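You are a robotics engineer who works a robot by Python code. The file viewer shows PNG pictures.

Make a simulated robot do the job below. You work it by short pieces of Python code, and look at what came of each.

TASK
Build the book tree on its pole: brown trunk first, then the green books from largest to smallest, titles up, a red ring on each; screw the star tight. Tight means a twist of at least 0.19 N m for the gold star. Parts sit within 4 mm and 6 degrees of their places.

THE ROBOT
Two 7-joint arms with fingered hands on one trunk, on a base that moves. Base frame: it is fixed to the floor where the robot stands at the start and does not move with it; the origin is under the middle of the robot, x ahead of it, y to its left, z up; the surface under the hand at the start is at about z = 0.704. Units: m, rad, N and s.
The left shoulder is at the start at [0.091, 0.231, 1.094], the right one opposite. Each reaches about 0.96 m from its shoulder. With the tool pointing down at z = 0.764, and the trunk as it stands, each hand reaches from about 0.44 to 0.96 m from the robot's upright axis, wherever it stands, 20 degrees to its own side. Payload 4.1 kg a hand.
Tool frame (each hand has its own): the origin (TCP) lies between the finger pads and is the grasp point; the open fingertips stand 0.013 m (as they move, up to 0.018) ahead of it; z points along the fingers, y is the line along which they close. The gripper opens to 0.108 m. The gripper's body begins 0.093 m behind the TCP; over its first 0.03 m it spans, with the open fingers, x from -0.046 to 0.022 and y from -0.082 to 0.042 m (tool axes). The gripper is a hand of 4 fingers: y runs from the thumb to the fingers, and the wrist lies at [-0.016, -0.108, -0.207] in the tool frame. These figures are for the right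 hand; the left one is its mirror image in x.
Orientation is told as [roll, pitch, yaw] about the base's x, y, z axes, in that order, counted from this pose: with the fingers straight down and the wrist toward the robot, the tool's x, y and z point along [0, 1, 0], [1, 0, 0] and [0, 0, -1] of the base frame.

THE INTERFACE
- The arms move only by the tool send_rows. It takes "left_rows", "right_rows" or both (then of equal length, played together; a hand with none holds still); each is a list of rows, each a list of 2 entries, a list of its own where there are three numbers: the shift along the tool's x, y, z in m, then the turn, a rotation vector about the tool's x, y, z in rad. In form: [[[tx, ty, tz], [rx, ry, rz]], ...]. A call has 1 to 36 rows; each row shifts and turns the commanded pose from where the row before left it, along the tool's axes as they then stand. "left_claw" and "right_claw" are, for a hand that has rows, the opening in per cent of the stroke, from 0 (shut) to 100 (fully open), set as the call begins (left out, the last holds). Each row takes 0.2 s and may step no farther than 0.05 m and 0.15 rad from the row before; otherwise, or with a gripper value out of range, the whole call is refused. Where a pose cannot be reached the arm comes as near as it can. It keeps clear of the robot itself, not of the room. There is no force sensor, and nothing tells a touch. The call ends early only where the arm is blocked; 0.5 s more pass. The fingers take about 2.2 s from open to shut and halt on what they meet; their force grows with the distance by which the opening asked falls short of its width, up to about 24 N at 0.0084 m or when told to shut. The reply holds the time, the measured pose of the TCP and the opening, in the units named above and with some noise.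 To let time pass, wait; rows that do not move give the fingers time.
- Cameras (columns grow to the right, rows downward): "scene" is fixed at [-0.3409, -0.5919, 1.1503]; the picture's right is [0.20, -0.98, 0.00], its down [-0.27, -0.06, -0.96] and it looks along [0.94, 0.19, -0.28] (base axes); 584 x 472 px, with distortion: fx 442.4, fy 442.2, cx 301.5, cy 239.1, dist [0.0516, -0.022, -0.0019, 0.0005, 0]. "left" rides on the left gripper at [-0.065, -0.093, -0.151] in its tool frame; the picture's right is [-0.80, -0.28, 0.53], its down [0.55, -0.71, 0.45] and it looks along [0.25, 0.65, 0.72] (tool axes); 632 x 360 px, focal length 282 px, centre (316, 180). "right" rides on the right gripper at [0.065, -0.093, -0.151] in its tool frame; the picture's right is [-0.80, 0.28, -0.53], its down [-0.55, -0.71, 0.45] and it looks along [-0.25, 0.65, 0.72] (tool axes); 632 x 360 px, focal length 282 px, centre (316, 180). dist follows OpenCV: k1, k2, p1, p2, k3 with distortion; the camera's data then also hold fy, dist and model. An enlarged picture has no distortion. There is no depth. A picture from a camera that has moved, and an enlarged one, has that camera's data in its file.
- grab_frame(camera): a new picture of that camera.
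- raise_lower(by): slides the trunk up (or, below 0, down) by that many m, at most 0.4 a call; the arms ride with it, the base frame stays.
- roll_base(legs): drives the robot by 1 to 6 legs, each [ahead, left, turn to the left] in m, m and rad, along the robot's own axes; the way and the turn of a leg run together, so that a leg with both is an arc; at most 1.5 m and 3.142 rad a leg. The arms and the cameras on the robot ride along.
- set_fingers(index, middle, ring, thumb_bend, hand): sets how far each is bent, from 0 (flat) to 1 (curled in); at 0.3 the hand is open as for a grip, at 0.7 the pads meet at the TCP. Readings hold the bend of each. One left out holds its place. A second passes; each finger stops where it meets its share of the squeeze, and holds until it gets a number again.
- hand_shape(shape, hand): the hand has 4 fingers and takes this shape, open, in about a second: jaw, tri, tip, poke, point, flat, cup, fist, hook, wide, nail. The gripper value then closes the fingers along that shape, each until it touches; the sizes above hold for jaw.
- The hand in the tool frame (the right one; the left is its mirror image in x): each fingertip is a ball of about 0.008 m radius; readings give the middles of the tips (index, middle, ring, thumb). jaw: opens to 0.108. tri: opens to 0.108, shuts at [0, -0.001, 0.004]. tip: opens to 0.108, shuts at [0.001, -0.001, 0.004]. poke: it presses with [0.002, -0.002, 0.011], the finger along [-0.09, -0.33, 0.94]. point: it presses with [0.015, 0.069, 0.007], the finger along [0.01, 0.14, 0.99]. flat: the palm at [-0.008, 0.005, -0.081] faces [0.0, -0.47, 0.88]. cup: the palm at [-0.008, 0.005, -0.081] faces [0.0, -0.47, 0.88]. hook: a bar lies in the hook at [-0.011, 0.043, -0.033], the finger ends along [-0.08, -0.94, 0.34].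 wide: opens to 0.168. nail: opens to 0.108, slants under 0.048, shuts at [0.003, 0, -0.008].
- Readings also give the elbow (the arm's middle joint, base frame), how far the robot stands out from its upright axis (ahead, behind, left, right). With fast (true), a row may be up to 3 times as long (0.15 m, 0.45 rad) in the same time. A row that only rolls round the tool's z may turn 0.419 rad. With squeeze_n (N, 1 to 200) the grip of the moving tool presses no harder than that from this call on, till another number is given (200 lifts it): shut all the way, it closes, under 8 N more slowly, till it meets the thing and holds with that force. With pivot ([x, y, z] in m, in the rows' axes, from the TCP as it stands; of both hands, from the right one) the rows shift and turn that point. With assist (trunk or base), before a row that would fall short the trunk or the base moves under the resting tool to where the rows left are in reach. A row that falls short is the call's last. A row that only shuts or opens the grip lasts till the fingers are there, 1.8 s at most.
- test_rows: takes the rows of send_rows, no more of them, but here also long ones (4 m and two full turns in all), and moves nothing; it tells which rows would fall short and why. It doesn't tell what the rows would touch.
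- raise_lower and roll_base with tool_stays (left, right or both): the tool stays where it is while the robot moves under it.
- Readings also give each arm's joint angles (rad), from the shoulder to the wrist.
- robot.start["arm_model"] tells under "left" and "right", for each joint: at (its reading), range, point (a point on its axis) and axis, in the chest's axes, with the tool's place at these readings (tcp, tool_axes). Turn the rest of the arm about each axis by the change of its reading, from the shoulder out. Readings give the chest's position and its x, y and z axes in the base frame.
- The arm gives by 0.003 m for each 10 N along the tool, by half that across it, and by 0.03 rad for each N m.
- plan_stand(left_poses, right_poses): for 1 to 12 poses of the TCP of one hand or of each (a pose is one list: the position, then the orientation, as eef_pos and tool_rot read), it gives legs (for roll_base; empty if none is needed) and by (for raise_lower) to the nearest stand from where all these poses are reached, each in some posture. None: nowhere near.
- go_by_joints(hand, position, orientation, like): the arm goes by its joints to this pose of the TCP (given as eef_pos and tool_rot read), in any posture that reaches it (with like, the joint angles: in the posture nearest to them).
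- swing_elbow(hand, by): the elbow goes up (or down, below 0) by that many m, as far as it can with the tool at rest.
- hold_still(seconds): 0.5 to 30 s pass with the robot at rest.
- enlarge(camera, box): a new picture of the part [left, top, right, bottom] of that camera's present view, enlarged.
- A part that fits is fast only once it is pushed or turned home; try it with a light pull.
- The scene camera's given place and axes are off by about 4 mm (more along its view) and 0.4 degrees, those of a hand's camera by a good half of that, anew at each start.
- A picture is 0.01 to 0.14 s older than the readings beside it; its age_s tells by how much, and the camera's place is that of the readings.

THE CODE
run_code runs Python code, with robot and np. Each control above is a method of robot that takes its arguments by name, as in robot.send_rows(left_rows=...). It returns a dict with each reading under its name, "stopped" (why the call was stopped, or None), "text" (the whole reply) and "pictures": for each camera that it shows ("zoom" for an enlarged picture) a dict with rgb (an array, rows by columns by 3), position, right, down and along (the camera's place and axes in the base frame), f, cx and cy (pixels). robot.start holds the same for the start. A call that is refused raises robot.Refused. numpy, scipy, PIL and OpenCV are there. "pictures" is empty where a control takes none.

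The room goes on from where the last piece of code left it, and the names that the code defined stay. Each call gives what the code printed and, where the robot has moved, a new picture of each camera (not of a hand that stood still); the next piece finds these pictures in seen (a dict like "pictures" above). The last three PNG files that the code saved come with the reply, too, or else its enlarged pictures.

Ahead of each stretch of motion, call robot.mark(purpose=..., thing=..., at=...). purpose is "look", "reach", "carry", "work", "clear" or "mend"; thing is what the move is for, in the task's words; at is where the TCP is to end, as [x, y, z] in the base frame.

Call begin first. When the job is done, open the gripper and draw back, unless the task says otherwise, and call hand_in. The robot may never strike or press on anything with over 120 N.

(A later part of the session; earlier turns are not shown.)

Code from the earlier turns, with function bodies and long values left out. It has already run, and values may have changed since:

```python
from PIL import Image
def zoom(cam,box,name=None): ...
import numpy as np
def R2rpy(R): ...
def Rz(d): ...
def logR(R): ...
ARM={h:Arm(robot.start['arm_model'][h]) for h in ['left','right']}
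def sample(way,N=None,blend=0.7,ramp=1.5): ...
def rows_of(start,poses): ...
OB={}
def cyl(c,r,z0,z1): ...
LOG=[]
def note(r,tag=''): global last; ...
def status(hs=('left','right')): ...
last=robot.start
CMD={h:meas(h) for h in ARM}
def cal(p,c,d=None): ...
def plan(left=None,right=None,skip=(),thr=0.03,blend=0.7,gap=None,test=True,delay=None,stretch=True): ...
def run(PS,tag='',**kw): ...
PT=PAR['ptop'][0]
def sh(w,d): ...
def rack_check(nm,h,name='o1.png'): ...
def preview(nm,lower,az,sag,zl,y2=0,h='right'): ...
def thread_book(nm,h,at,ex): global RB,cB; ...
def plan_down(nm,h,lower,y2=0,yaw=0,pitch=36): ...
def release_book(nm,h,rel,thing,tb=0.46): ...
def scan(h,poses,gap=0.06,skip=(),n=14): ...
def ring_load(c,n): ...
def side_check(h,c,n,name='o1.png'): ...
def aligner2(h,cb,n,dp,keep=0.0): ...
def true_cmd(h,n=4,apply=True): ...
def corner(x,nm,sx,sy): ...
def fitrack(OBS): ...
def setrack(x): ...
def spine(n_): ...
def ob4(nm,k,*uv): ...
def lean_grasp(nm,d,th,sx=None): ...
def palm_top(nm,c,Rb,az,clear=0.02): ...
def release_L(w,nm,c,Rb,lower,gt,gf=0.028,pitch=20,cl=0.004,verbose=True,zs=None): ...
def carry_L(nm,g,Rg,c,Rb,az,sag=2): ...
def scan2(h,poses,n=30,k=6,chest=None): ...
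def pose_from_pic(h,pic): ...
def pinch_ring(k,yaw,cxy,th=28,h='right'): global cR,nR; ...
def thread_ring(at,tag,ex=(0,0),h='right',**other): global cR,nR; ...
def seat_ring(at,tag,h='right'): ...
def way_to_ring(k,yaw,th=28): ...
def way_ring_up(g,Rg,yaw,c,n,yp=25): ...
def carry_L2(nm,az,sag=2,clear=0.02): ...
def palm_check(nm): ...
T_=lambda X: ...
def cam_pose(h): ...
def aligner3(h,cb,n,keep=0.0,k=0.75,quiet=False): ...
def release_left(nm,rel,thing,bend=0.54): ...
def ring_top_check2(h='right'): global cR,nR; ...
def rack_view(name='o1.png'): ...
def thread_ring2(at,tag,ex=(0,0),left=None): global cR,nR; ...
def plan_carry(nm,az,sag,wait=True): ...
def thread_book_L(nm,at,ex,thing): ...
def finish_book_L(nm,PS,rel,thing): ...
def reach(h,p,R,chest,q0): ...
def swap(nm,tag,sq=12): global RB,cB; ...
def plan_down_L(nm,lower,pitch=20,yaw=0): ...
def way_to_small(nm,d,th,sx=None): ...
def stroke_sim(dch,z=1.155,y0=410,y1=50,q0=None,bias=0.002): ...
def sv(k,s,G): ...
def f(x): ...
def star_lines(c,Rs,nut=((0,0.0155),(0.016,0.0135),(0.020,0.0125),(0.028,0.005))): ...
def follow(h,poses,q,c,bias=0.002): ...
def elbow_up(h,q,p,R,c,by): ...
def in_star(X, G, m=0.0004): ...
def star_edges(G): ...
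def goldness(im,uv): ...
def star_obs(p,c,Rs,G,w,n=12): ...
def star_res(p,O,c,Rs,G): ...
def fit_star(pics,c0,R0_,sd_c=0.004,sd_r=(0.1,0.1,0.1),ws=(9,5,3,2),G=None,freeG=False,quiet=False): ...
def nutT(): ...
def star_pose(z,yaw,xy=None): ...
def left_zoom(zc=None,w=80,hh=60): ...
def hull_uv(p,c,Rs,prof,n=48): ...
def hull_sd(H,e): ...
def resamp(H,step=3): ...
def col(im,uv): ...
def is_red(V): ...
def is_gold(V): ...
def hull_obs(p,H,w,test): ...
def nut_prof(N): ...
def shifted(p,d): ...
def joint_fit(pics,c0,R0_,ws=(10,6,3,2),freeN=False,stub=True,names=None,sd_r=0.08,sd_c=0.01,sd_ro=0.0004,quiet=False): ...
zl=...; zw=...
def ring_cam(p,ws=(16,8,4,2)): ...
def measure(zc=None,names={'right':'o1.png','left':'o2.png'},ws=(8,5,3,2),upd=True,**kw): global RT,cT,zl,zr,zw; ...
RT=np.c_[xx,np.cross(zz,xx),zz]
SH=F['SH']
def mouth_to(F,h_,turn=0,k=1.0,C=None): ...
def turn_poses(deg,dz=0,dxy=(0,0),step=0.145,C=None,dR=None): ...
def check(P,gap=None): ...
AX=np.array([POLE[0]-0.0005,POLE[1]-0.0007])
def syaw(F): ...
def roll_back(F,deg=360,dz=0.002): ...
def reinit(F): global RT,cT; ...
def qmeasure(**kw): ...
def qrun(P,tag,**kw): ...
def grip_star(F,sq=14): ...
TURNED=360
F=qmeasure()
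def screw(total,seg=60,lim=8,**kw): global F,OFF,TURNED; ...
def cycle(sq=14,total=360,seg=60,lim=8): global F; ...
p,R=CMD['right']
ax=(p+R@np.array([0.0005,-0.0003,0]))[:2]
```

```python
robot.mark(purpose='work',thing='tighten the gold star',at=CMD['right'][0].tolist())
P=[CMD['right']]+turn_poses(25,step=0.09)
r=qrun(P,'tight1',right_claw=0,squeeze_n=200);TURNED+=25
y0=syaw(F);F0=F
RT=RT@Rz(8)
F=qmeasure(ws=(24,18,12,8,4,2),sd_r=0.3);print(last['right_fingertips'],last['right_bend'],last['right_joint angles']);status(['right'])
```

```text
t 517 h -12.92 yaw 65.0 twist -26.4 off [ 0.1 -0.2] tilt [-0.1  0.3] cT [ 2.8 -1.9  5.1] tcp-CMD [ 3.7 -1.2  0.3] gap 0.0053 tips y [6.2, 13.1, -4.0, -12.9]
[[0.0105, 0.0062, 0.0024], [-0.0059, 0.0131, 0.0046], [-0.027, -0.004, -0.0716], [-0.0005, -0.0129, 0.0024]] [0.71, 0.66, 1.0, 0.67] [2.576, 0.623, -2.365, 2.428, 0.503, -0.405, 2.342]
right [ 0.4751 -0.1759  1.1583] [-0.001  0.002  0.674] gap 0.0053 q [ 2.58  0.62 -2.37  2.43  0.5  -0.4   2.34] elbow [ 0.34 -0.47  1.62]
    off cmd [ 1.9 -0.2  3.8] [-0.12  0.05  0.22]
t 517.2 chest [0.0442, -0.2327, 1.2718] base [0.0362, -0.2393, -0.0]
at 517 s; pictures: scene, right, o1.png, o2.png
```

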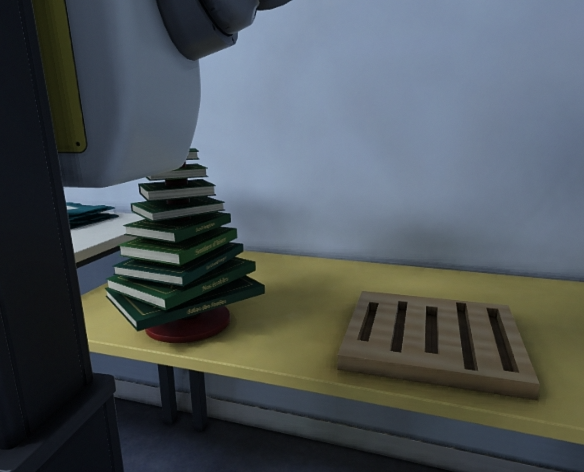

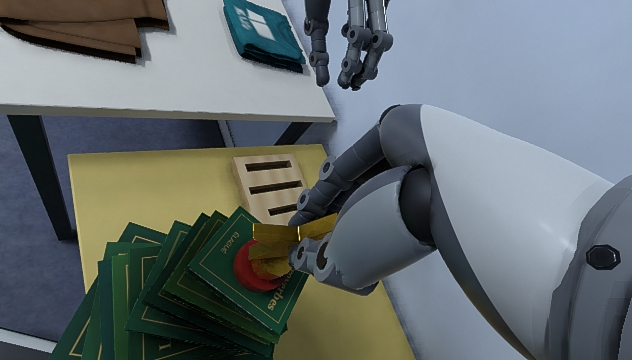

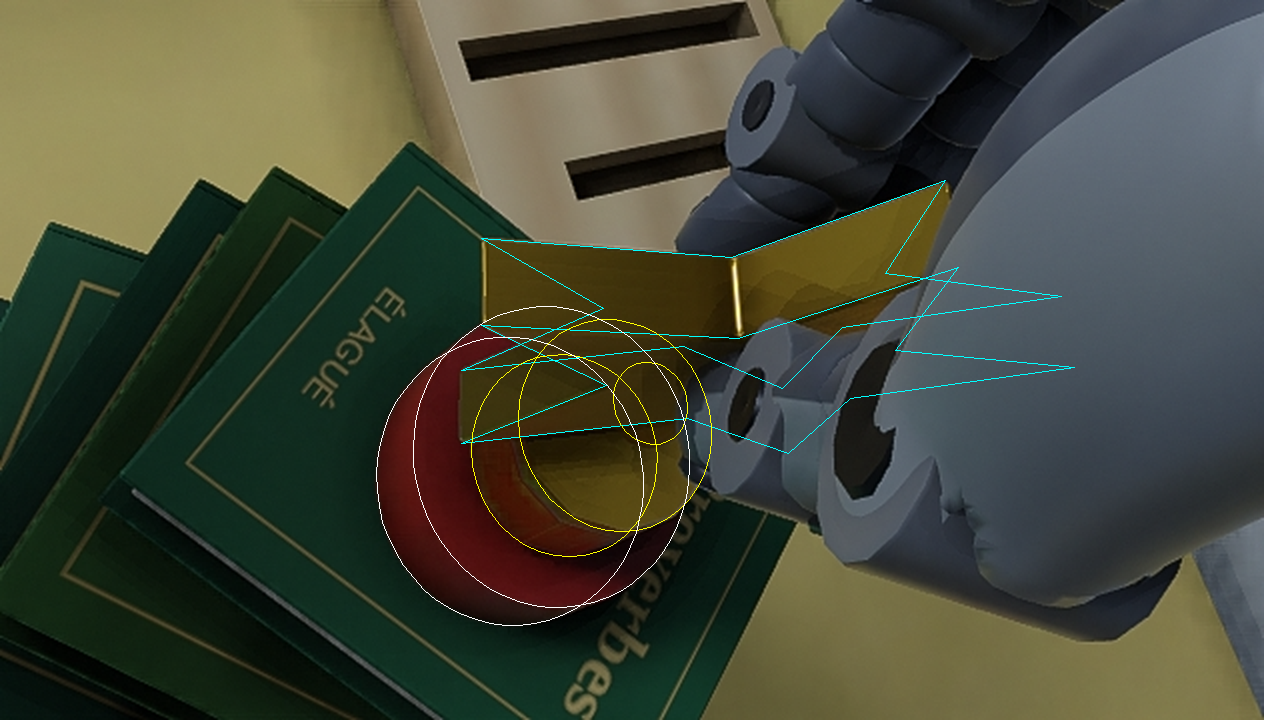

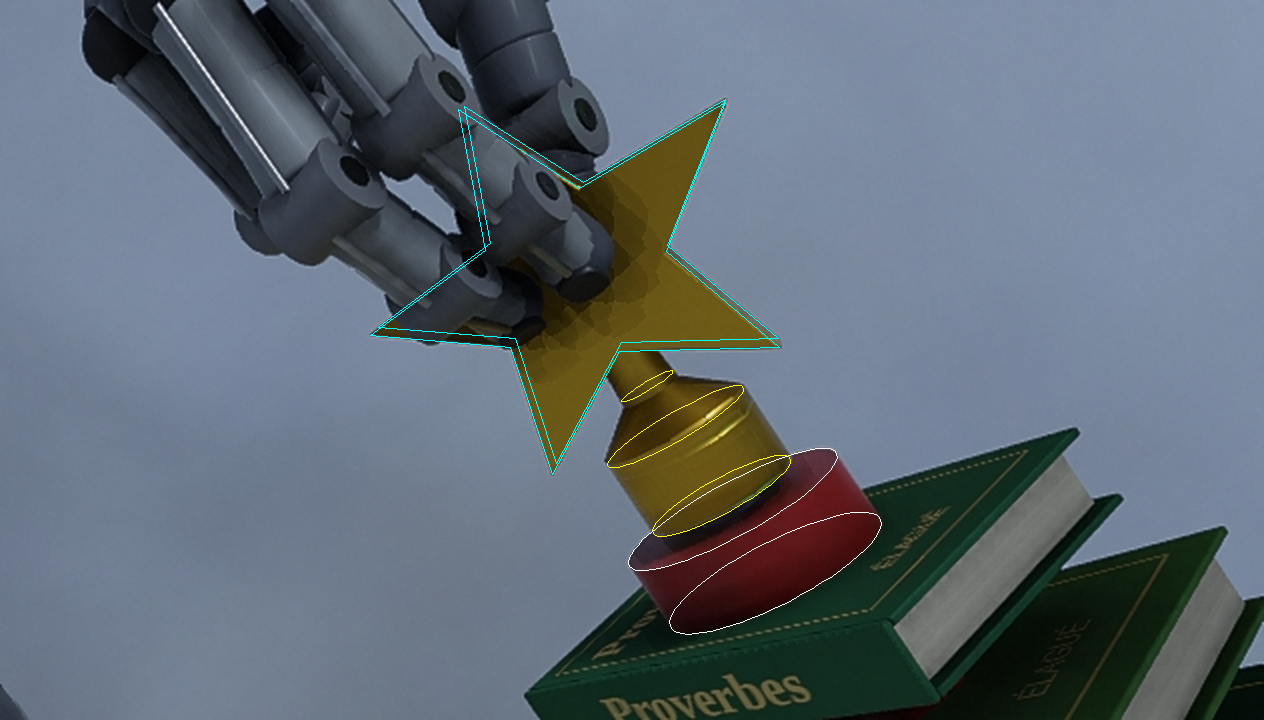

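```python
L=[(t,r) for t,r in LOG if r.get('time_s',0)>420 and 'right_tool_rot' in r]
for t,r in L:
    y=np.degrees(r['right_tool_rot'][2]);q=np.array(r['right_joint angles']);_,Rf,_,_=ARM['right'].fk(q,np.array(r['chest position']))
    yf=np.degrees(np.arctan2(Rf[1,1],Rf[0,1]))
    print('%-9s t %.1f yaw %.2f mod60 %.2f  fk-read %.2f'%(t,r['time_s'],y,y%60,(yf-y+180)%360-180),np.round(np.array(r['right_fingertips'])[[0,1,3]][:,:2].ravel()*1000,1),r['right_finger_gap'])
print(np.degrees(R2rpy(CMD['right'][1])))
```

```text
starOver  t 422.0 yaw 59.70 mod60 59.70  fk-read 0.14 [  9.9  10.5  -9.3   9.7   0.7 -10.4] 0.0064
elbow     t 423.1 yaw 59.70 mod60 59.70  fk-read 0.10 [  9.9  10.5  -9.3   9.7   0.7 -10.4] 0.0064
starNear  t 424.6 yaw 59.76 mod60 59.76  fk-read 0.05 [  9.9  10.5  -9.3   9.7   0.7 -10.4] 0.0064
starIn    t 425.8 yaw 59.76 mod60 59.76  fk-read 0.10 [  9.9  10.5  -9.3   9.7   0.7 -10.4] 0.0064
starIn2   t 426.9 yaw 59.70 mod60 59.70  fk-read 0.10 [  8.2  11.   -9.3   9.7   0.7 -10.4] 0.0061
starIn3   t 427.9 yaw 59.64 mod60 59.64  fk-read 0.25 [  9.2  10.3  -8.9   8.5   1.9 -11.2] 0.0063
turn1     t 430.9 yaw -29.91 mod60 30.09  fk-read -0.13 [  9.2  10.3  -9.3   9.6   0.3 -10.9] 0.007
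turn2     t 438.1 yaw 59.87 mod60 59.87  fk-read 0.08 [  9.2  10.3  -9.   10.1   0.8 -10.7] 0.0064
back1     t 445.4 yaw 61.31 mod60 1.31  fk-read 0.04 [  8.5  60.4  -9.3  61.2  -6.9 -61. ] 0.1073
gripStar  t 447.9 yaw 61.08 mod60 1.08  fk-read 0.15 [  9.   57.1  -9.3  25.7  -2.3 -31.7] 0.0634
screw     t 452.4 yaw 1.15 mod60 1.15  fk-read 0.14 [  9.1  45.5 -10.4  10.8   1.2  -8.6] 0.0351
screw     t 455.5 yaw -58.56 mod60 1.44  fk-read 0.21 [ 9.1 45.5 -8.8 11.6  1.2 -8.6] 0.0351
screw     t 457.8 yaw -118.83 mod60 1.17  fk-read 0.11 [  9.1  45.5 -10.6   9.5   1.2  -8.6] 0.0362
screw     t 460.1 yaw -178.88 mod60 1.12  fk-read 0.19 [  9.1  45.5 -10.5   8.9   1.6 -10.8] 0.036
screw     t 462.4 yaw 121.12 mod60 1.12  fk-read 0.13 [  8.4  46.1 -10.5   8.9   1.6 -10.8] 0.0364
screw     t 464.8 yaw 61.13 mod60 1.13  fk-read 0.08 [  8.4  46.1  -8.9  10.5   1.6 -10.8] 0.0364
back      t 471.9 yaw 56.38 mod60 56.38  fk-read -0.00 [  8.2  57.7  -8.4  58.9  -7.6 -58.8] 0.1052
near      t 474.9 yaw 56.38 mod60 56.38  fk-read -0.00 [  9.1  17.9  -9.7  19.1  -1.5 -19.2] 0.0225
gripStar  t 476.6 yaw 56.38 mod60 56.38  fk-read -0.05 [ 10.    9.   -9.9   9.    1.6 -12. ] 0.0064
screw     t 478.9 yaw -3.61 mod60 56.39  fk-read 0.12 [ 10.    9.   -8.6  10.1   1.6 -12. ] 0.0053
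screw     t 481.2 yaw -63.83 mod60 56.17  fk-read 0.20 [ 10.    9.   -8.6  10.1   1.6 -12. ] 0.005
screw     t 483.5 yaw -123.53 mod60 56.47  fk-read 0.05 [ 10.4  10.1  -9.7  11.1   0.4 -10.5] 0.005
screw     t 485.8 yaw 176.41 mod60 56.41  fk-read -0.03 [  9.    8.   -8.   10.    0.1 -11.8] 0.0051
screw     t 488.1 yaw 116.31 mod60 56.31  fk-read 0.11 [  9.    8.   -8.   10.    0.1 -11.8] 0.0057
screw     t 490.3 yaw 56.26 mod60 56.26  fk-read 0.08 [  9.    8.   -8.   10.    0.1 -11.8] 0.0057
back      t 497.4 yaw 63.14 mod60 3.14  fk-read 0.11 [  9.   59.2  -8.7  58.8  -6.8 -59.2] 0.1048
near      t 499.1 yaw 63.03 mod60 3.03  fk-read 0.04 [  9.1  19.6  -8.2  18.6  -0.7 -21.7] 0.0234
gripStar  t 501.3 yaw 63.03 mod60 3.03  fk-read 0.17 [  8.8   9.  -10.4   9.6   1.  -11.9] 0.0072
screw     t 503.8 yaw 3.27 mod60 3.27  fk-read 0.07 [  8.8   9.  -10.4   9.6   1.  -11.9] 0.0065
screw     t 506.1 yaw -56.49 mod60 3.51  fk-read 0.09 [  8.8   9.   -8.9  11.5   1.1 -11.5] 0.0067
screw     t 508.4 yaw -116.88 mod60 3.12  fk-read 0.29 [  8.5  10.   -8.9  11.5   1.1 -11.5] 0.007
screw     t 510.7 yaw -176.70 mod60 3.30  fk-read 0.03 [ 10.4   9.   -9.5   9.9   1.1 -11.5] 0.0063
screw     t 513.0 yaw 122.78 mod60 2.78  fk-read 0.29 [ 10.4   9.   -9.5   9.9   0.3 -12.4] 0.0062
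screw     t 515.3 yaw 63.48 mod60 3.48  fk-read 0.24 [  8.4   7.   -8.7  10.   -0.5 -12.9] 0.0067
tight1    t 517.2 yaw 38.62 mod60 38.62  fk-read -0.02 [ 10.5   6.2  -5.9  13.1  -0.5 -12.9] 0.0053
[ 0.      0.     38.3982]
at 517 s; pictures: none, as the robot has not moved
```

```python
p,R=CMD['right'];ax=(p+R@np.array([0.0012,-0.0008,0]))[:2];OFF=np.r_[AX-ax,0]
P=turn_poses(20,step=0.08,dxy=(-0.0008,0.0003))
r=qrun(P,'tight2');TURNED+=20
RT=RT@Rz(11)
F=qmeasure(ws=(24,18,12,8,4,2),sd_r=0.3);print(last['right_fingertips'],last['right_bend'],last['right_joint angles']);status(['right'])
print(np.degrees(logR(F['Rt']@CMD['right'][1].T)))
```

```text
t 519 h -11.94 yaw 71.1 twist -50.8 off [2.2 6. ] tilt [-0.6 -3.5] cT [ 1.9 -0.5  5.1] tcp-CMD [4.2 0.9 1.1] gap 0.0074 tips y [3.2, 18.4, -4.0, -16.1]
[[0.0086, 0.0032, 0.0035], [-0.0143, 0.0184, 0.0058], [-0.027, -0.004, -0.0716], [0.0006, -0.0161, 0.004]] [0.71, 0.62, 1.0, 0.66] [2.644, 0.539, -2.293, 2.471, 0.829, -0.571, 2.456]
right [ 0.4753 -0.1753  1.1586] [-0.002 -0.004  0.354] gap 0.0074 q [ 2.64  0.54 -2.29  2.47  0.83 -0.57  2.46] elbow [ 0.32 -0.44  1.64]
    off cmd [3.2 0.5 4.1] [-0.03 -0.25  1.88]
t 518.9 chest [0.0436, -0.2313, 1.2727] base [0.0362, -0.2392, -0.0]
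[-0.065  -0.1814  1.934 ]
at 519 s; pictures: scene, right, o1.png, o2.png
```

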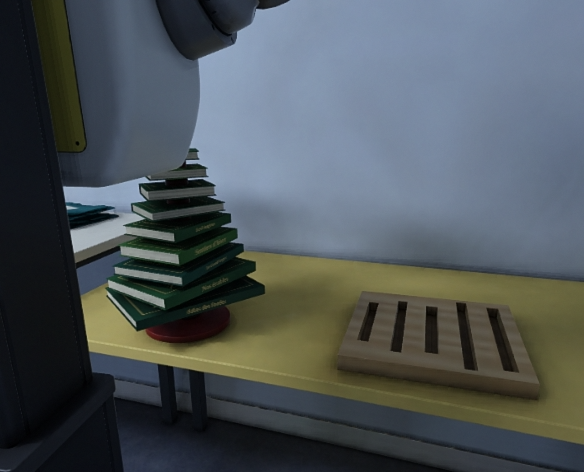

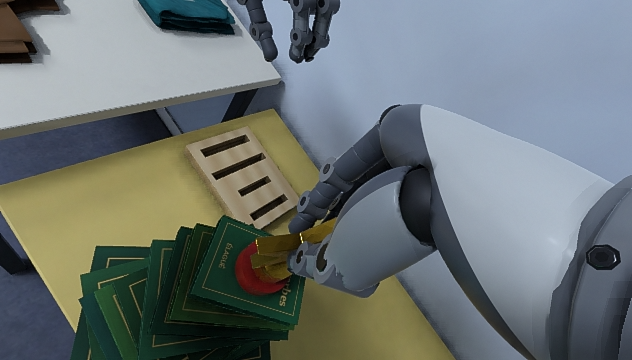

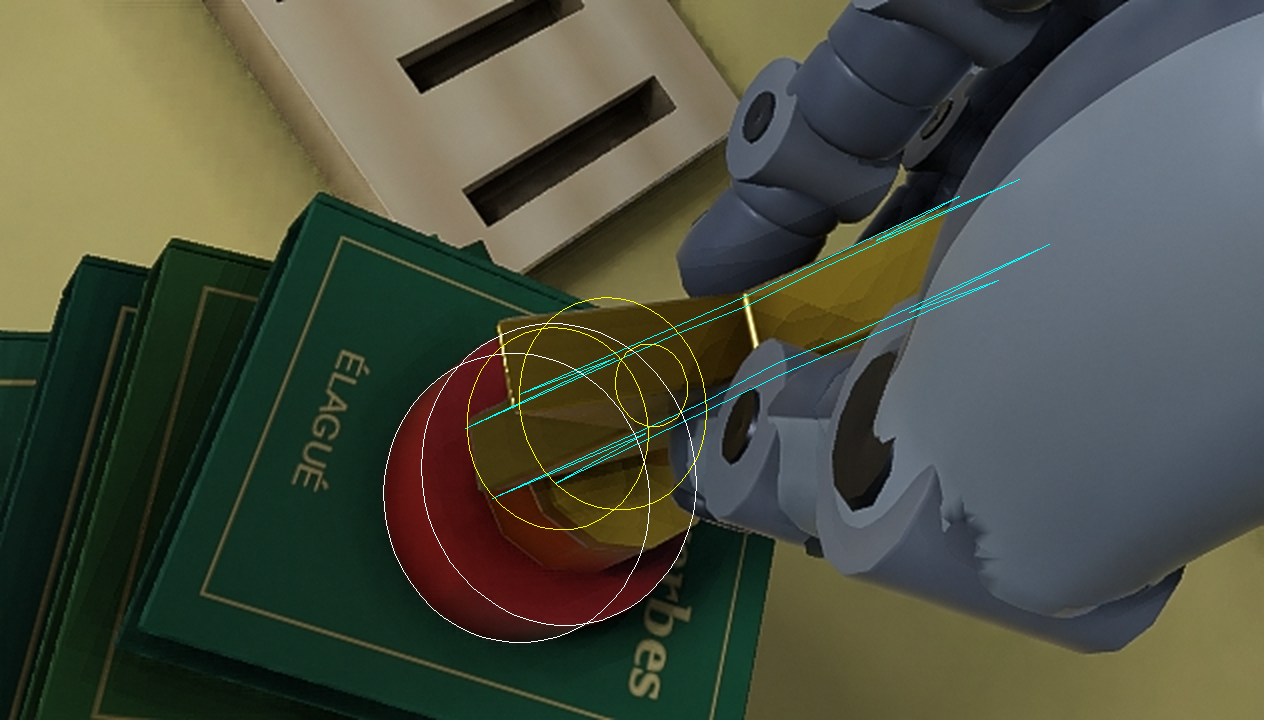

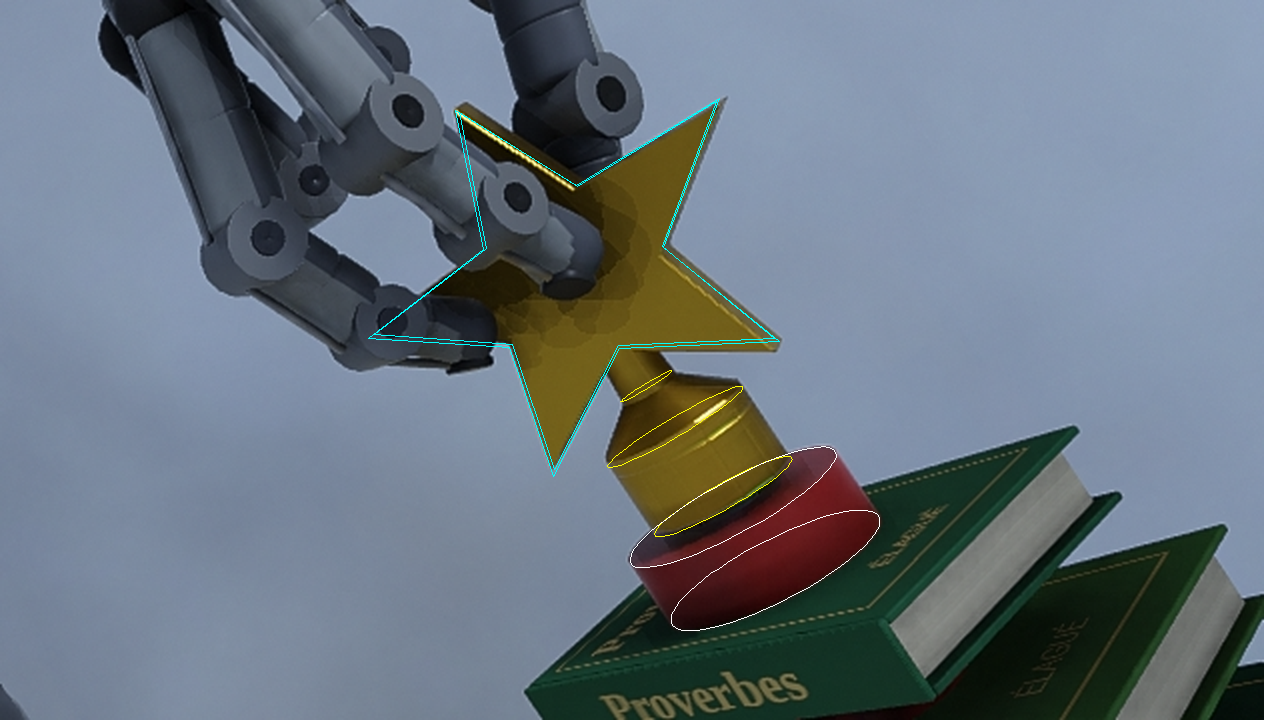

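```python
P={'left':zl,'right':zw};d0={k:ring_cam(P[k]) for k in P};res=[]
for y in (66,61,56,51):
    Fx=joint_fit(P,np.r_[AX,PT-0.013+SH],Rz(y),ws=(6,4,3,2),stub=False,d0=d0,sd_r=np.array([0.003,0.003,0.2]),sd_c=0.0005);res.append(Fx)
```

```text
{'ls': (31, 37), 'ln': (48, 53), 'lr': (65, 65), 'lt': (0, 0), 'rs': (27, 32), 'rn': (14, 15), 'rr': (97, 97), 'rt': (0, 0)}
mouth - tip (mm) [ -0.5   -0.8  -12.94] tilt [0.17 0.42] yaw 62.4 ring [ 0.03 -0.07] cams [-0.7  1.1 -0.2 -0.8  0.4 -1. ]
{'ls': (55, 57), 'ln': (49, 53), 'lr': (65, 66), 'lt': (0, 0), 'rs': (53, 58), 'rn': (13, 15), 'rr': (98, 98), 'rt': (0, 0)}
mouth - tip (mm) [ -0.53  -0.71 -13.01] tilt [0.09 0.21] yaw 56.0 ring [ 0.04 -0.06] cams [-0.9  0.5 -0.4 -0.7  0.4 -1.1]
{'ls': (55, 56), 'ln': (49, 53), 'lr': (65, 66), 'lt': (0, 0), 'rs': (53, 57), 'rn': (11, 13), 'rr': (98, 98), 'rt': (0, 0)}
mouth - tip (mm) [ -0.52  -0.7  -13.01] tilt [0.08 0.2 ] yaw 56.0 ring [ 0.04 -0.06] cams [-0.9  0.4 -0.4 -0.7  0.4 -1.1]
{'ls': (55, 56), 'ln': (49, 53), 'lr': (65, 66), 'lt': (0, 0), 'rs': (53, 57), 'rn': (11, 13), 'rr': (98, 98), 'rt': (0, 0)}
mouth - tip (mm) [ -0.52  -0.7  -13.01] tilt [0.08 0.2 ] yaw 56.0 ring [ 0.04 -0.06] cams [-0.9  0.4 -0.4 -0.7  0.4 -1.1]
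at 519 s; pictures: none, as the robot has not moved
```

```python
F=res[-1];FT=F
OB['starTop']=cyl(AX,0.040,PT-0.013+SH-0.034,PT-0.013+SH+0.015);OB['starTip']=cyl(AX,0.012,PT-0.013,PT-0.013+SH+0.042)
p,R=CMD['right'];p=p+[0.001,0,0.002]
way=[(p+[0,0,0.03],Rz(8)@R,0.4),(p+[0.005,-0.01,0.08],Rz(20)@R,0.7),(np.array([0.58,-0.36,1.28]),Rz(45)@R)]
PS=plan(right=way,thr=0.05,gap={'right':0.108})
```

```text
right 11 rows err 0.0000 margin 0.03 maxdq 0.73 end q [ 2.32  1.29 -1.92  2.11  2.26 -0.72 -0.08] elbow [ 0.31 -0.7   1.54]
     [('hand', 'starTip', 0.007, 0), ('hand', 'starTop', 0.014, 0)]
arm-arm 0.108 at 2
every row is in reach
at 519 s; pictures: scene
```

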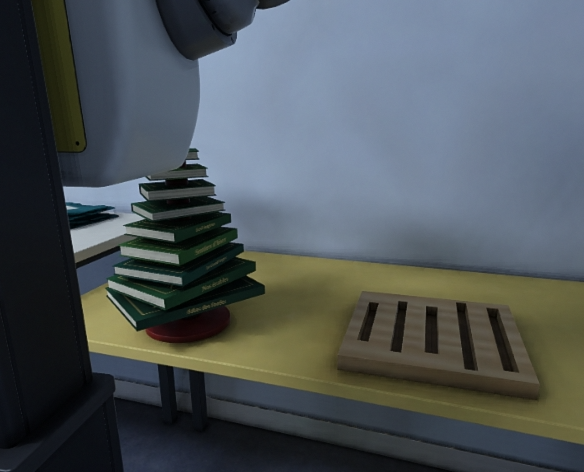

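```python
q0=np.array(last['right_joint angles']);ch=np.array(last['chest position']);out=[]
for end in ([0.58,-0.36,1.28],[0.58,-0.28,1.27],[0.62,-0.3,1.27],[0.55,-0.24,1.29],[0.5,-0.3,1.28],[0.62,-0.36,1.25]):
    for dy in (0,25,60,100,140):
        way=[CMD['right'],(p+[0,0,0.03],Rz(dy*0.2)@R,0.4),(p+[0.005,-0.005,0.075],Rz(dy*0.5)@R,0.7),(np.array(end),Rz(dy)@R)]
        S=sample(way);Q,E,EL=follow('right',S,q0,ch,bias=0.01);dq=np.abs(np.diff(np.vstack([q0,Q]),axis=0))
        out.append((dq.max(),dq.sum(),end,dy,len(S),E.max(),np.round(Q[-1],2),min(ARM['right'].margin(x) for x in Q)))
for o in sorted(out,key=lambda o:o[1])[:12]: print(np.round(o[:2],2),*o[2:5],'%.4f'%o[5],o[6],'%.2f'%o[7])
```

```text
[0.23 2.96] [0.5, -0.3, 1.28] 0 8 0.0000 [ 2.95  0.9  -2.51  2.5   1.53 -0.41  1.58] 0.01
[0.22 3.09] [0.58, -0.28, 1.27] 0 9 0.0000 [ 2.82  0.75 -2.54  2.28  1.58 -0.3   1.5 ] 0.01
[0.31 3.42] [0.55, -0.24, 1.29] 0 8 0.0000 [ 2.91  0.68 -2.46  2.28  1.79 -0.32  1.44] 0.01
[0.19 3.5 ] [0.62, -0.36, 1.25] 0 11 0.0000 [ 2.66  0.98 -2.54  2.24  1.47 -0.4   1.34] 0.03
[0.23 3.61] [0.62, -0.3, 1.27] 0 10 0.0000 [ 2.72  0.8  -2.5   2.18  1.66 -0.36  1.33] 0.02
[0.23 3.71] [0.58, -0.36, 1.28] 0 10 0.0000 [ 2.77  1.04 -2.51  2.32  1.61 -0.48  1.26] 0.04
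[0.63 3.91] [0.55, -0.24, 1.29] 60 13 0.0772 [ 2.74  0.87 -2.49  2.34  1.2   0.09  0.97] 0.04
[0.63 4.56] [0.5, -0.3, 1.28] 25 8 0.0000 [ 2.85  1.04 -2.42  2.44  1.87 -0.32  0.82] 0.02
[0.16 5.21] [0.55, -0.24, 1.29] 100 20 0.0000 [ 2.47  0.76 -2.49  1.67  0.23  1.12  1.28] 0.02
[0.63 5.23] [0.55, -0.24, 1.29] 25 8 0.0000 [ 2.68  0.92 -2.22  2.24  1.91 -0.39  0.83] 0.03
[0.6  5.27] [0.58, -0.28, 1.27] 25 9 0.0002 [ 2.59  0.99 -2.26  2.22  1.87 -0.39  0.74] 0.01
[0.44 5.54] [0.58, -0.36, 1.28] 25 10 0.0000 [ 2.6   1.19 -2.28  2.23  2.01 -0.51  0.46] 0.04
at 519 s; pictures: none, as the robot has not moved
```

```python
way=[(p+[0,0,0.03],R,0.4),(p+[0.005,-0.005,0.08],R,0.6),(np.array([0.62,-0.36,1.26]),R)]
PS=plan(right=way,thr=0.05,gap={'right':0.1},test=False)
robot.mark(purpose='clear',thing='gold star',at=[0.62,-0.36,1.26])
qrun([CMD['right']],'openStar',right_claw=92)
print(last['right_fingertips']);status(['right'])
zr=zoom('right',[215,180,345,310]);zw=cal(zr,'right');zl=left_zoom(PT+0.02,80,66)
P={'left':zl,'right':zw};d0={k:ring_cam(P[k]) for k in P}
Fo=joint_fit(P,np.r_[AX,PT-0.013+SH],Rz(57),ws=(8,6,4,3,2),stub=False,d0=d0,sd_r=np.array([0.01,0.01,0.2]),sd_c=0.001,names={'right':'o1.png','left':'o2.png'})
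```

```text
right 11 rows err 0.0000 margin 0.02 maxdq 0.20 end q [ 2.69  0.96 -2.55  2.23  1.56 -0.39  1.27] elbow [ 0.28 -0.59  1.63]
     [('hand', 'starTip', 0.008, 0), ('hand', 'starTop', 0.01, 0)]
arm-arm 0.113 at 0
[[0.0105, 0.0568, 0.0057], [-0.0098, 0.0591, 0.0042], [-0.0275, -0.0083, -0.0596], [-0.0066, -0.0568, 0.0027]]
right [ 0.4734 -0.1764  1.1575] [-0.002  0.003  0.318] gap 0.1021 q [ 2.66  0.52 -2.29  2.47  0.87 -0.57  2.47] elbow [ 0.31 -0.42  1.64]
    off cmd [ 1.3 -0.6  3. ] [-0.16  0.13 -0.18]
t 521.3 chest [0.0429, -0.2322, 1.2727] base [0.0362, -0.2392, -0.0]
{'ls': (80, 80), 'ln': (48, 51), 'lr': (62, 65), 'lt': (0, 0), 'rs': (72, 75), 'rn': (19, 24), 'rr': (95, 95), 'rt': (0, 0)}
mouth - tip (mm) [ -0.64  -0.74 -13.06] tilt [0.11 0.09] yaw 55.7 ring [0.05 0.  ] cams [-0.9 -1.5 -0.6 -0.6  0.6 -2.3]
at 521 s; pictures: scene, right, o1.png, o2.png
```

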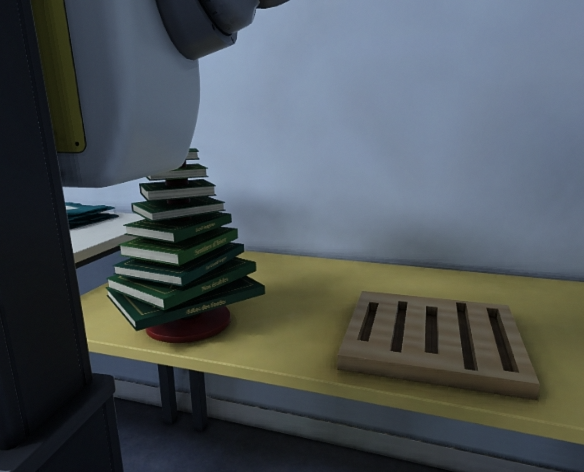

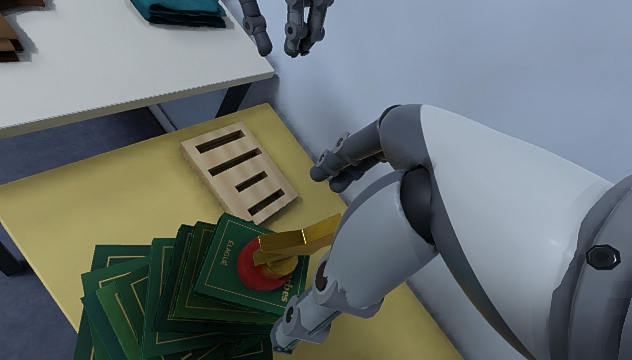

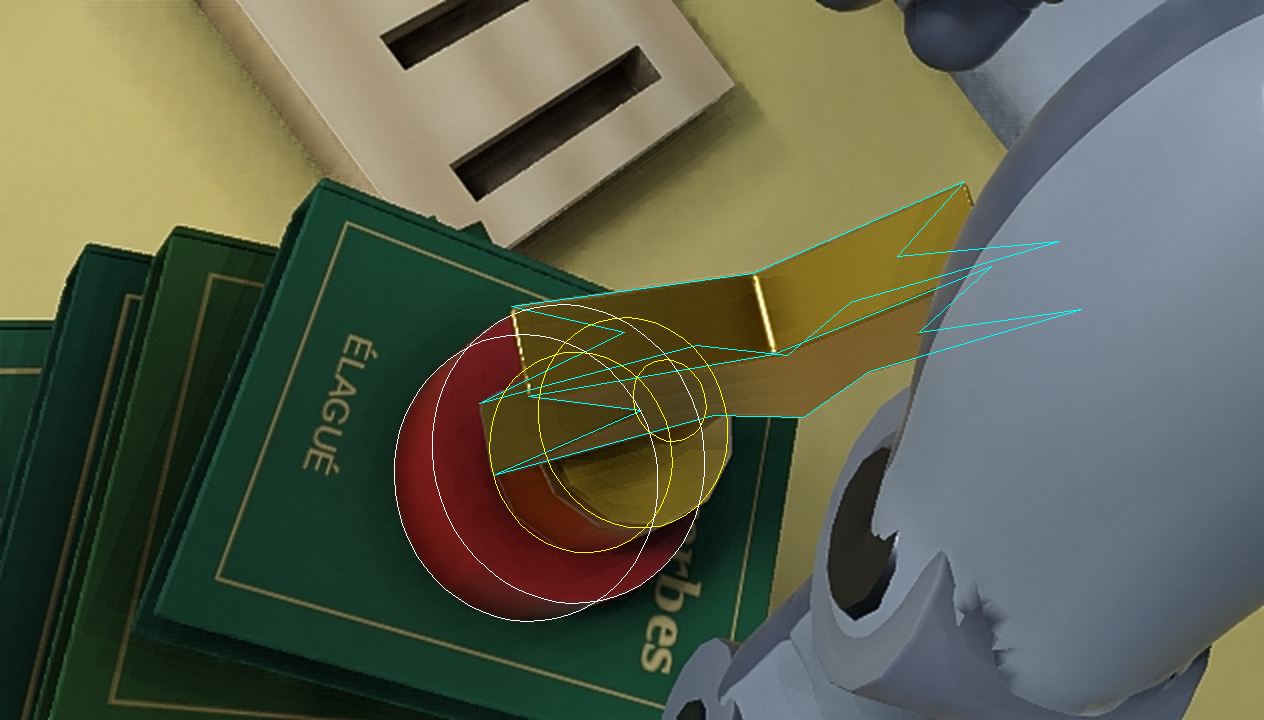

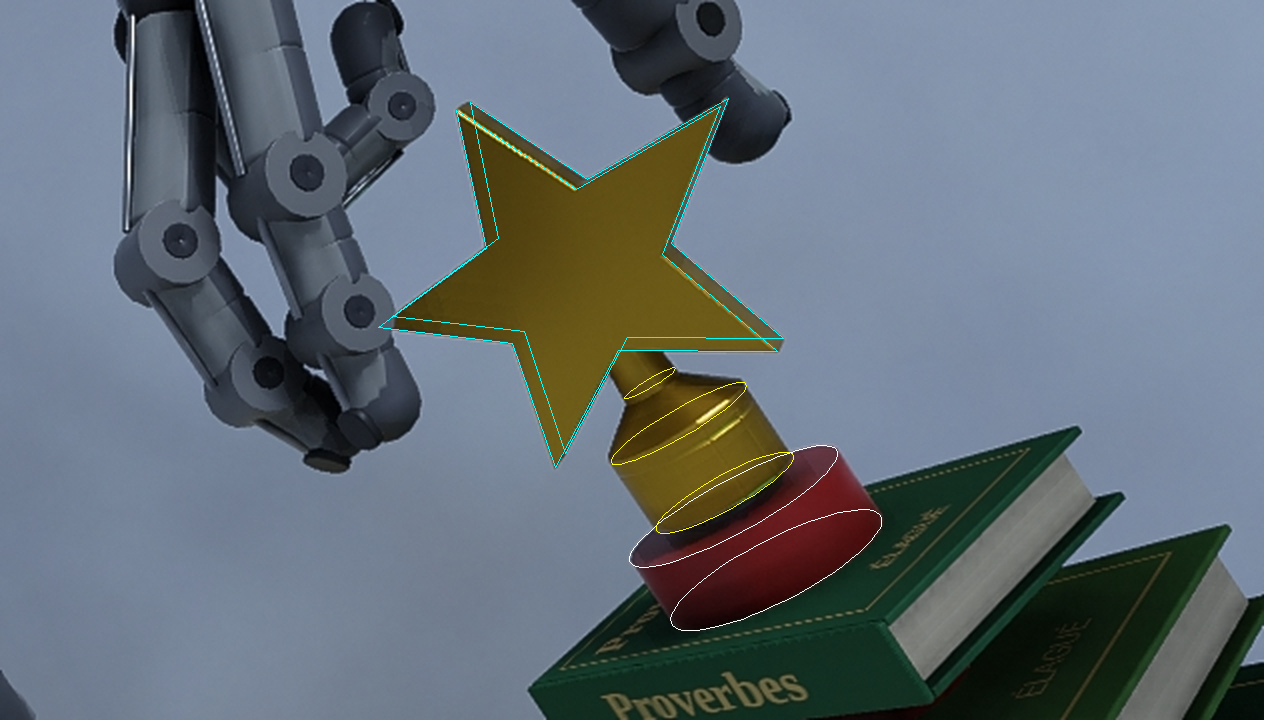

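```python
r=run(PS,'clearStar')
zs1=zoom('scene',[70,130,300,350]);Image.fromarray(np.asarray(zs1['rgb']).astype(np.uint8)).resize((1168,944)).save('o1.png')
zl2=zoom('left',[380,80,632,360]);Image.fromarray(np.asarray(zl2['rgb']).astype(np.uint8)).resize((1264,720)).save('o2.png')
zl=left_zoom(PT+0.02,80,66);P={'left':zl};d0={k:ring_cam(P[k]) for k in P}
Fe=joint_fit(P,np.r_[AX,PT-0.013+SH],Rz(56),ws=(6,4,3,2),stub=False,d0=d0,sd_r=np.array([0.01,0.01,0.2]),sd_c=0.0005)
```

```text
right [ 0.6217 -0.361   1.264 ] [0.    0.003 0.319] gap 0.1021 q [ 2.44  1.16 -2.16  2.24  1.49 -0.73  1.25] elbow [ 0.31 -0.66  1.57]
    off cmd [ 1.7 -1.   4. ] [-0.05  0.16 -0.12]
t 524.0 chest [0.0428, -0.2337, 1.2726] base [0.0361, -0.2392, -0.0]
{'ls': (87, 87), 'ln': (45, 51), 'lr': (70, 70), 'lt': (0, 0)}
mouth - tip (mm) [ -0.16  -0.45 -12.8 ] tilt [-0.05 -0.05] yaw 55.5 ring [-0.    0.01] cams [-0.3 -1.5 -0.4]
at 524 s; pictures: scene, right, o1.png, o2.png
```

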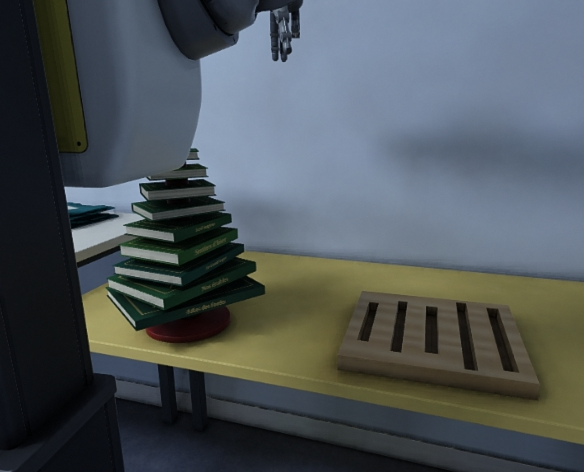

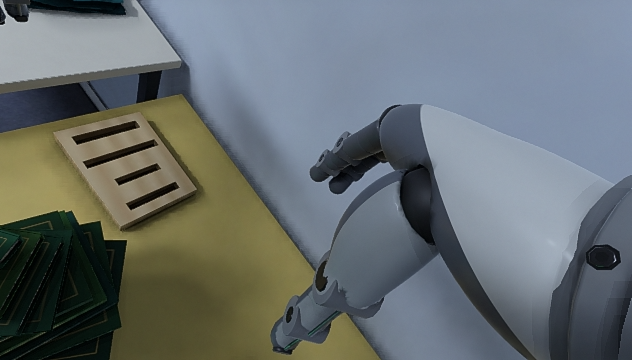

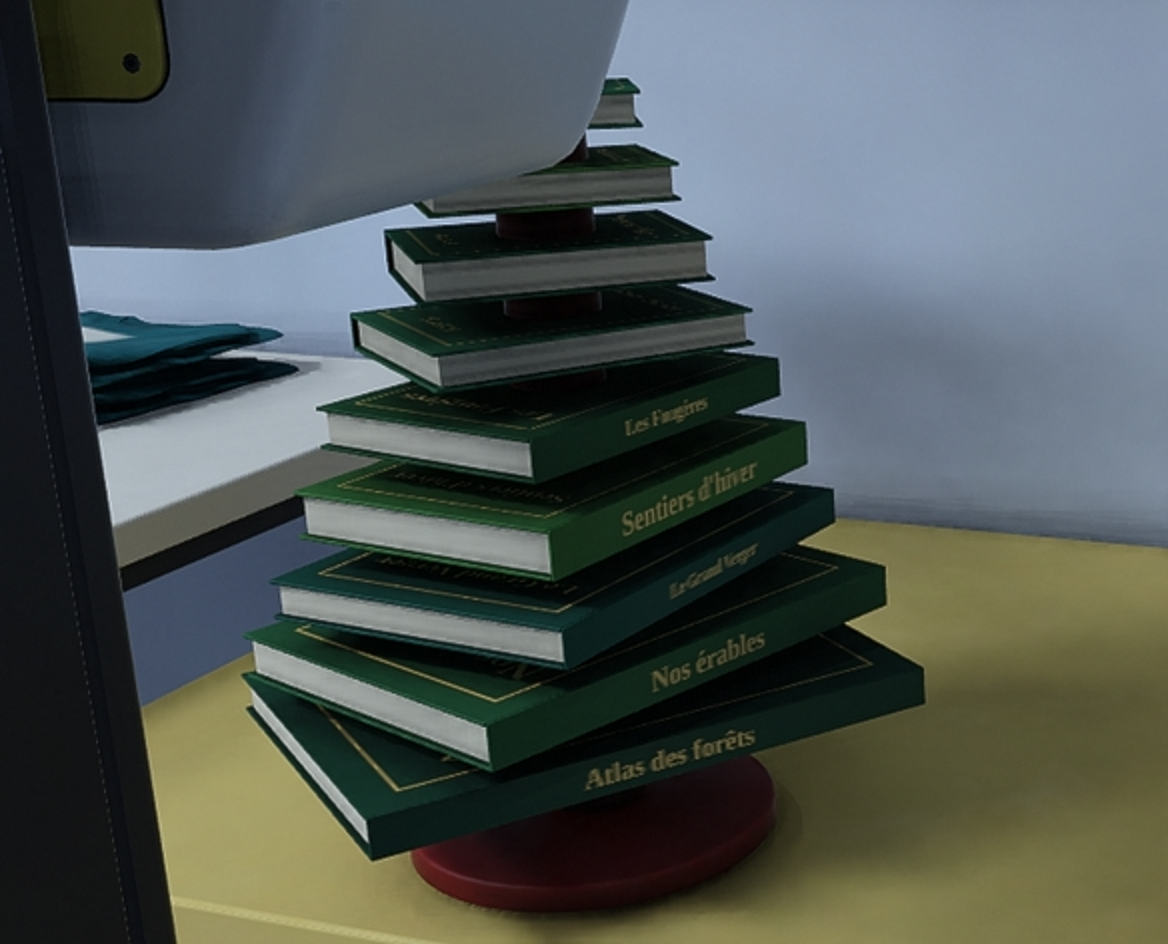

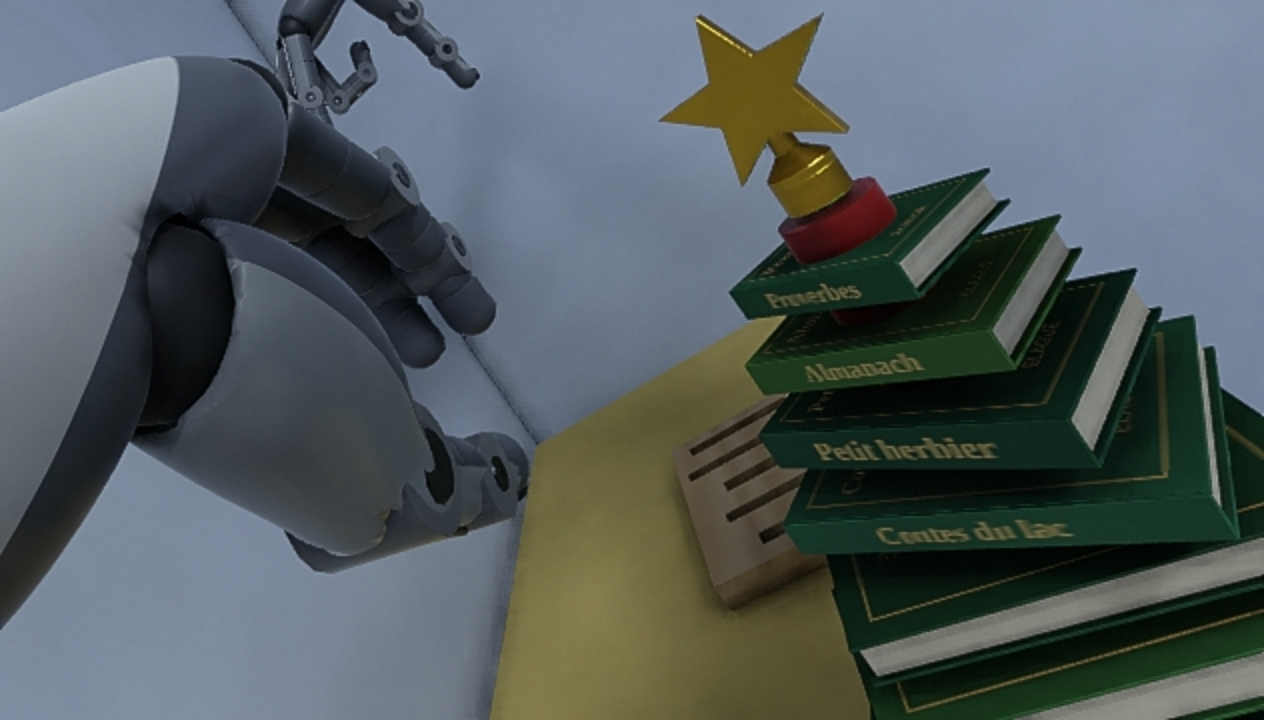

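```python
PS=plan(left=[(CMD['left'][0]+[0.0001,0,0],CMD['left'][1])],thr=0.12,gap={'left':0.108},test=False)
robot.mark(purpose='clear',thing='book tree (left hand open)',at=CMD['left'][0].tolist())
r=note(robot.send_rows(left_rows=[[[0,0,0],[0,0,0]]],left_claw=85),'openL');status()
zl=left_zoom(PT+0.02,80,66);P={'left':zl};d0={k:ring_cam(P[k]) for k in P}
Fe=joint_fit(P,np.r_[AX,PT-0.013+SH],Rz(56),ws=(6,4,3,2),stub=False,d0=d0,sd_r=np.array([0.01,0.01,0.2]),sd_c=0.0005)
```

```text
left 2 rows err 0.0000 margin 0.40 maxdq 0.00 end q [ 1.61  1.26 -2.17  1.6   0.44  1.23  0.86] elbow [0.37 0.29 1.37]
     []
arm-arm 0.263 at 1
left [ 0.6193 -0.0199  1.1406] [-0.001 -0.79  -1.675] gap 0.0918 q [ 1.61  1.28 -2.17  1.61  0.44  1.24  0.85] elbow [0.37 0.29 1.37]
    off cmd [0.4 0.9 0.3] [-0.26  0.07 -0.18]
right [ 0.6219 -0.3608  1.2638] [-0.004  0.004  0.316] gap 0.1021 q [ 2.44  1.16 -2.16  2.24  1.49 -0.73  1.26] elbow [ 0.31 -0.66  1.57]
    off cmd [ 1.9 -0.8  3.8] [-0.29  0.15 -0.29]
t 526.0 chest [0.0431, -0.234, 1.2726] base [0.0362, -0.2392, -0.0]
{'ls': (87, 87), 'ln': (49, 53), 'lr': (67, 68), 'lt': (0, 0)}
mouth - tip (mm) [ -0.14  -0.45 -12.79] tilt [-0.02 -0.01] yaw 55.4 ring [0.   0.01] cams [-0.7 -0.7 -0.4]
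at 526 s; pictures: scene, left, 999_zoom.png
```

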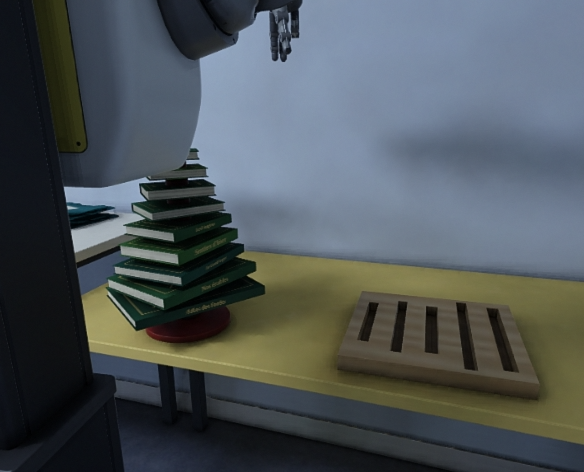

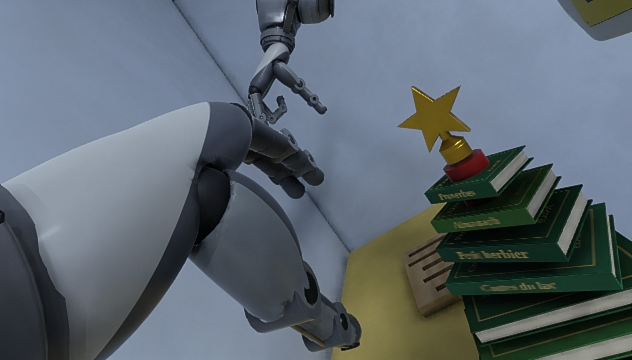

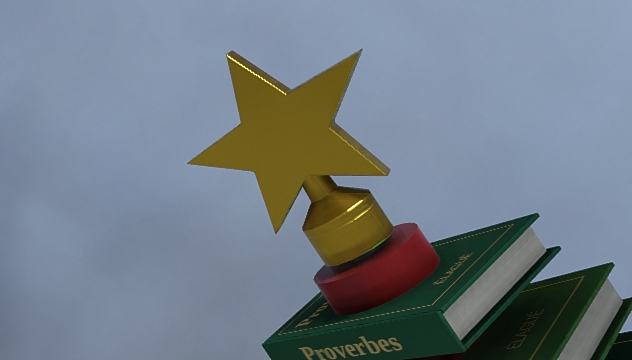

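Request:
hand_in()

```text
Handed in.
```

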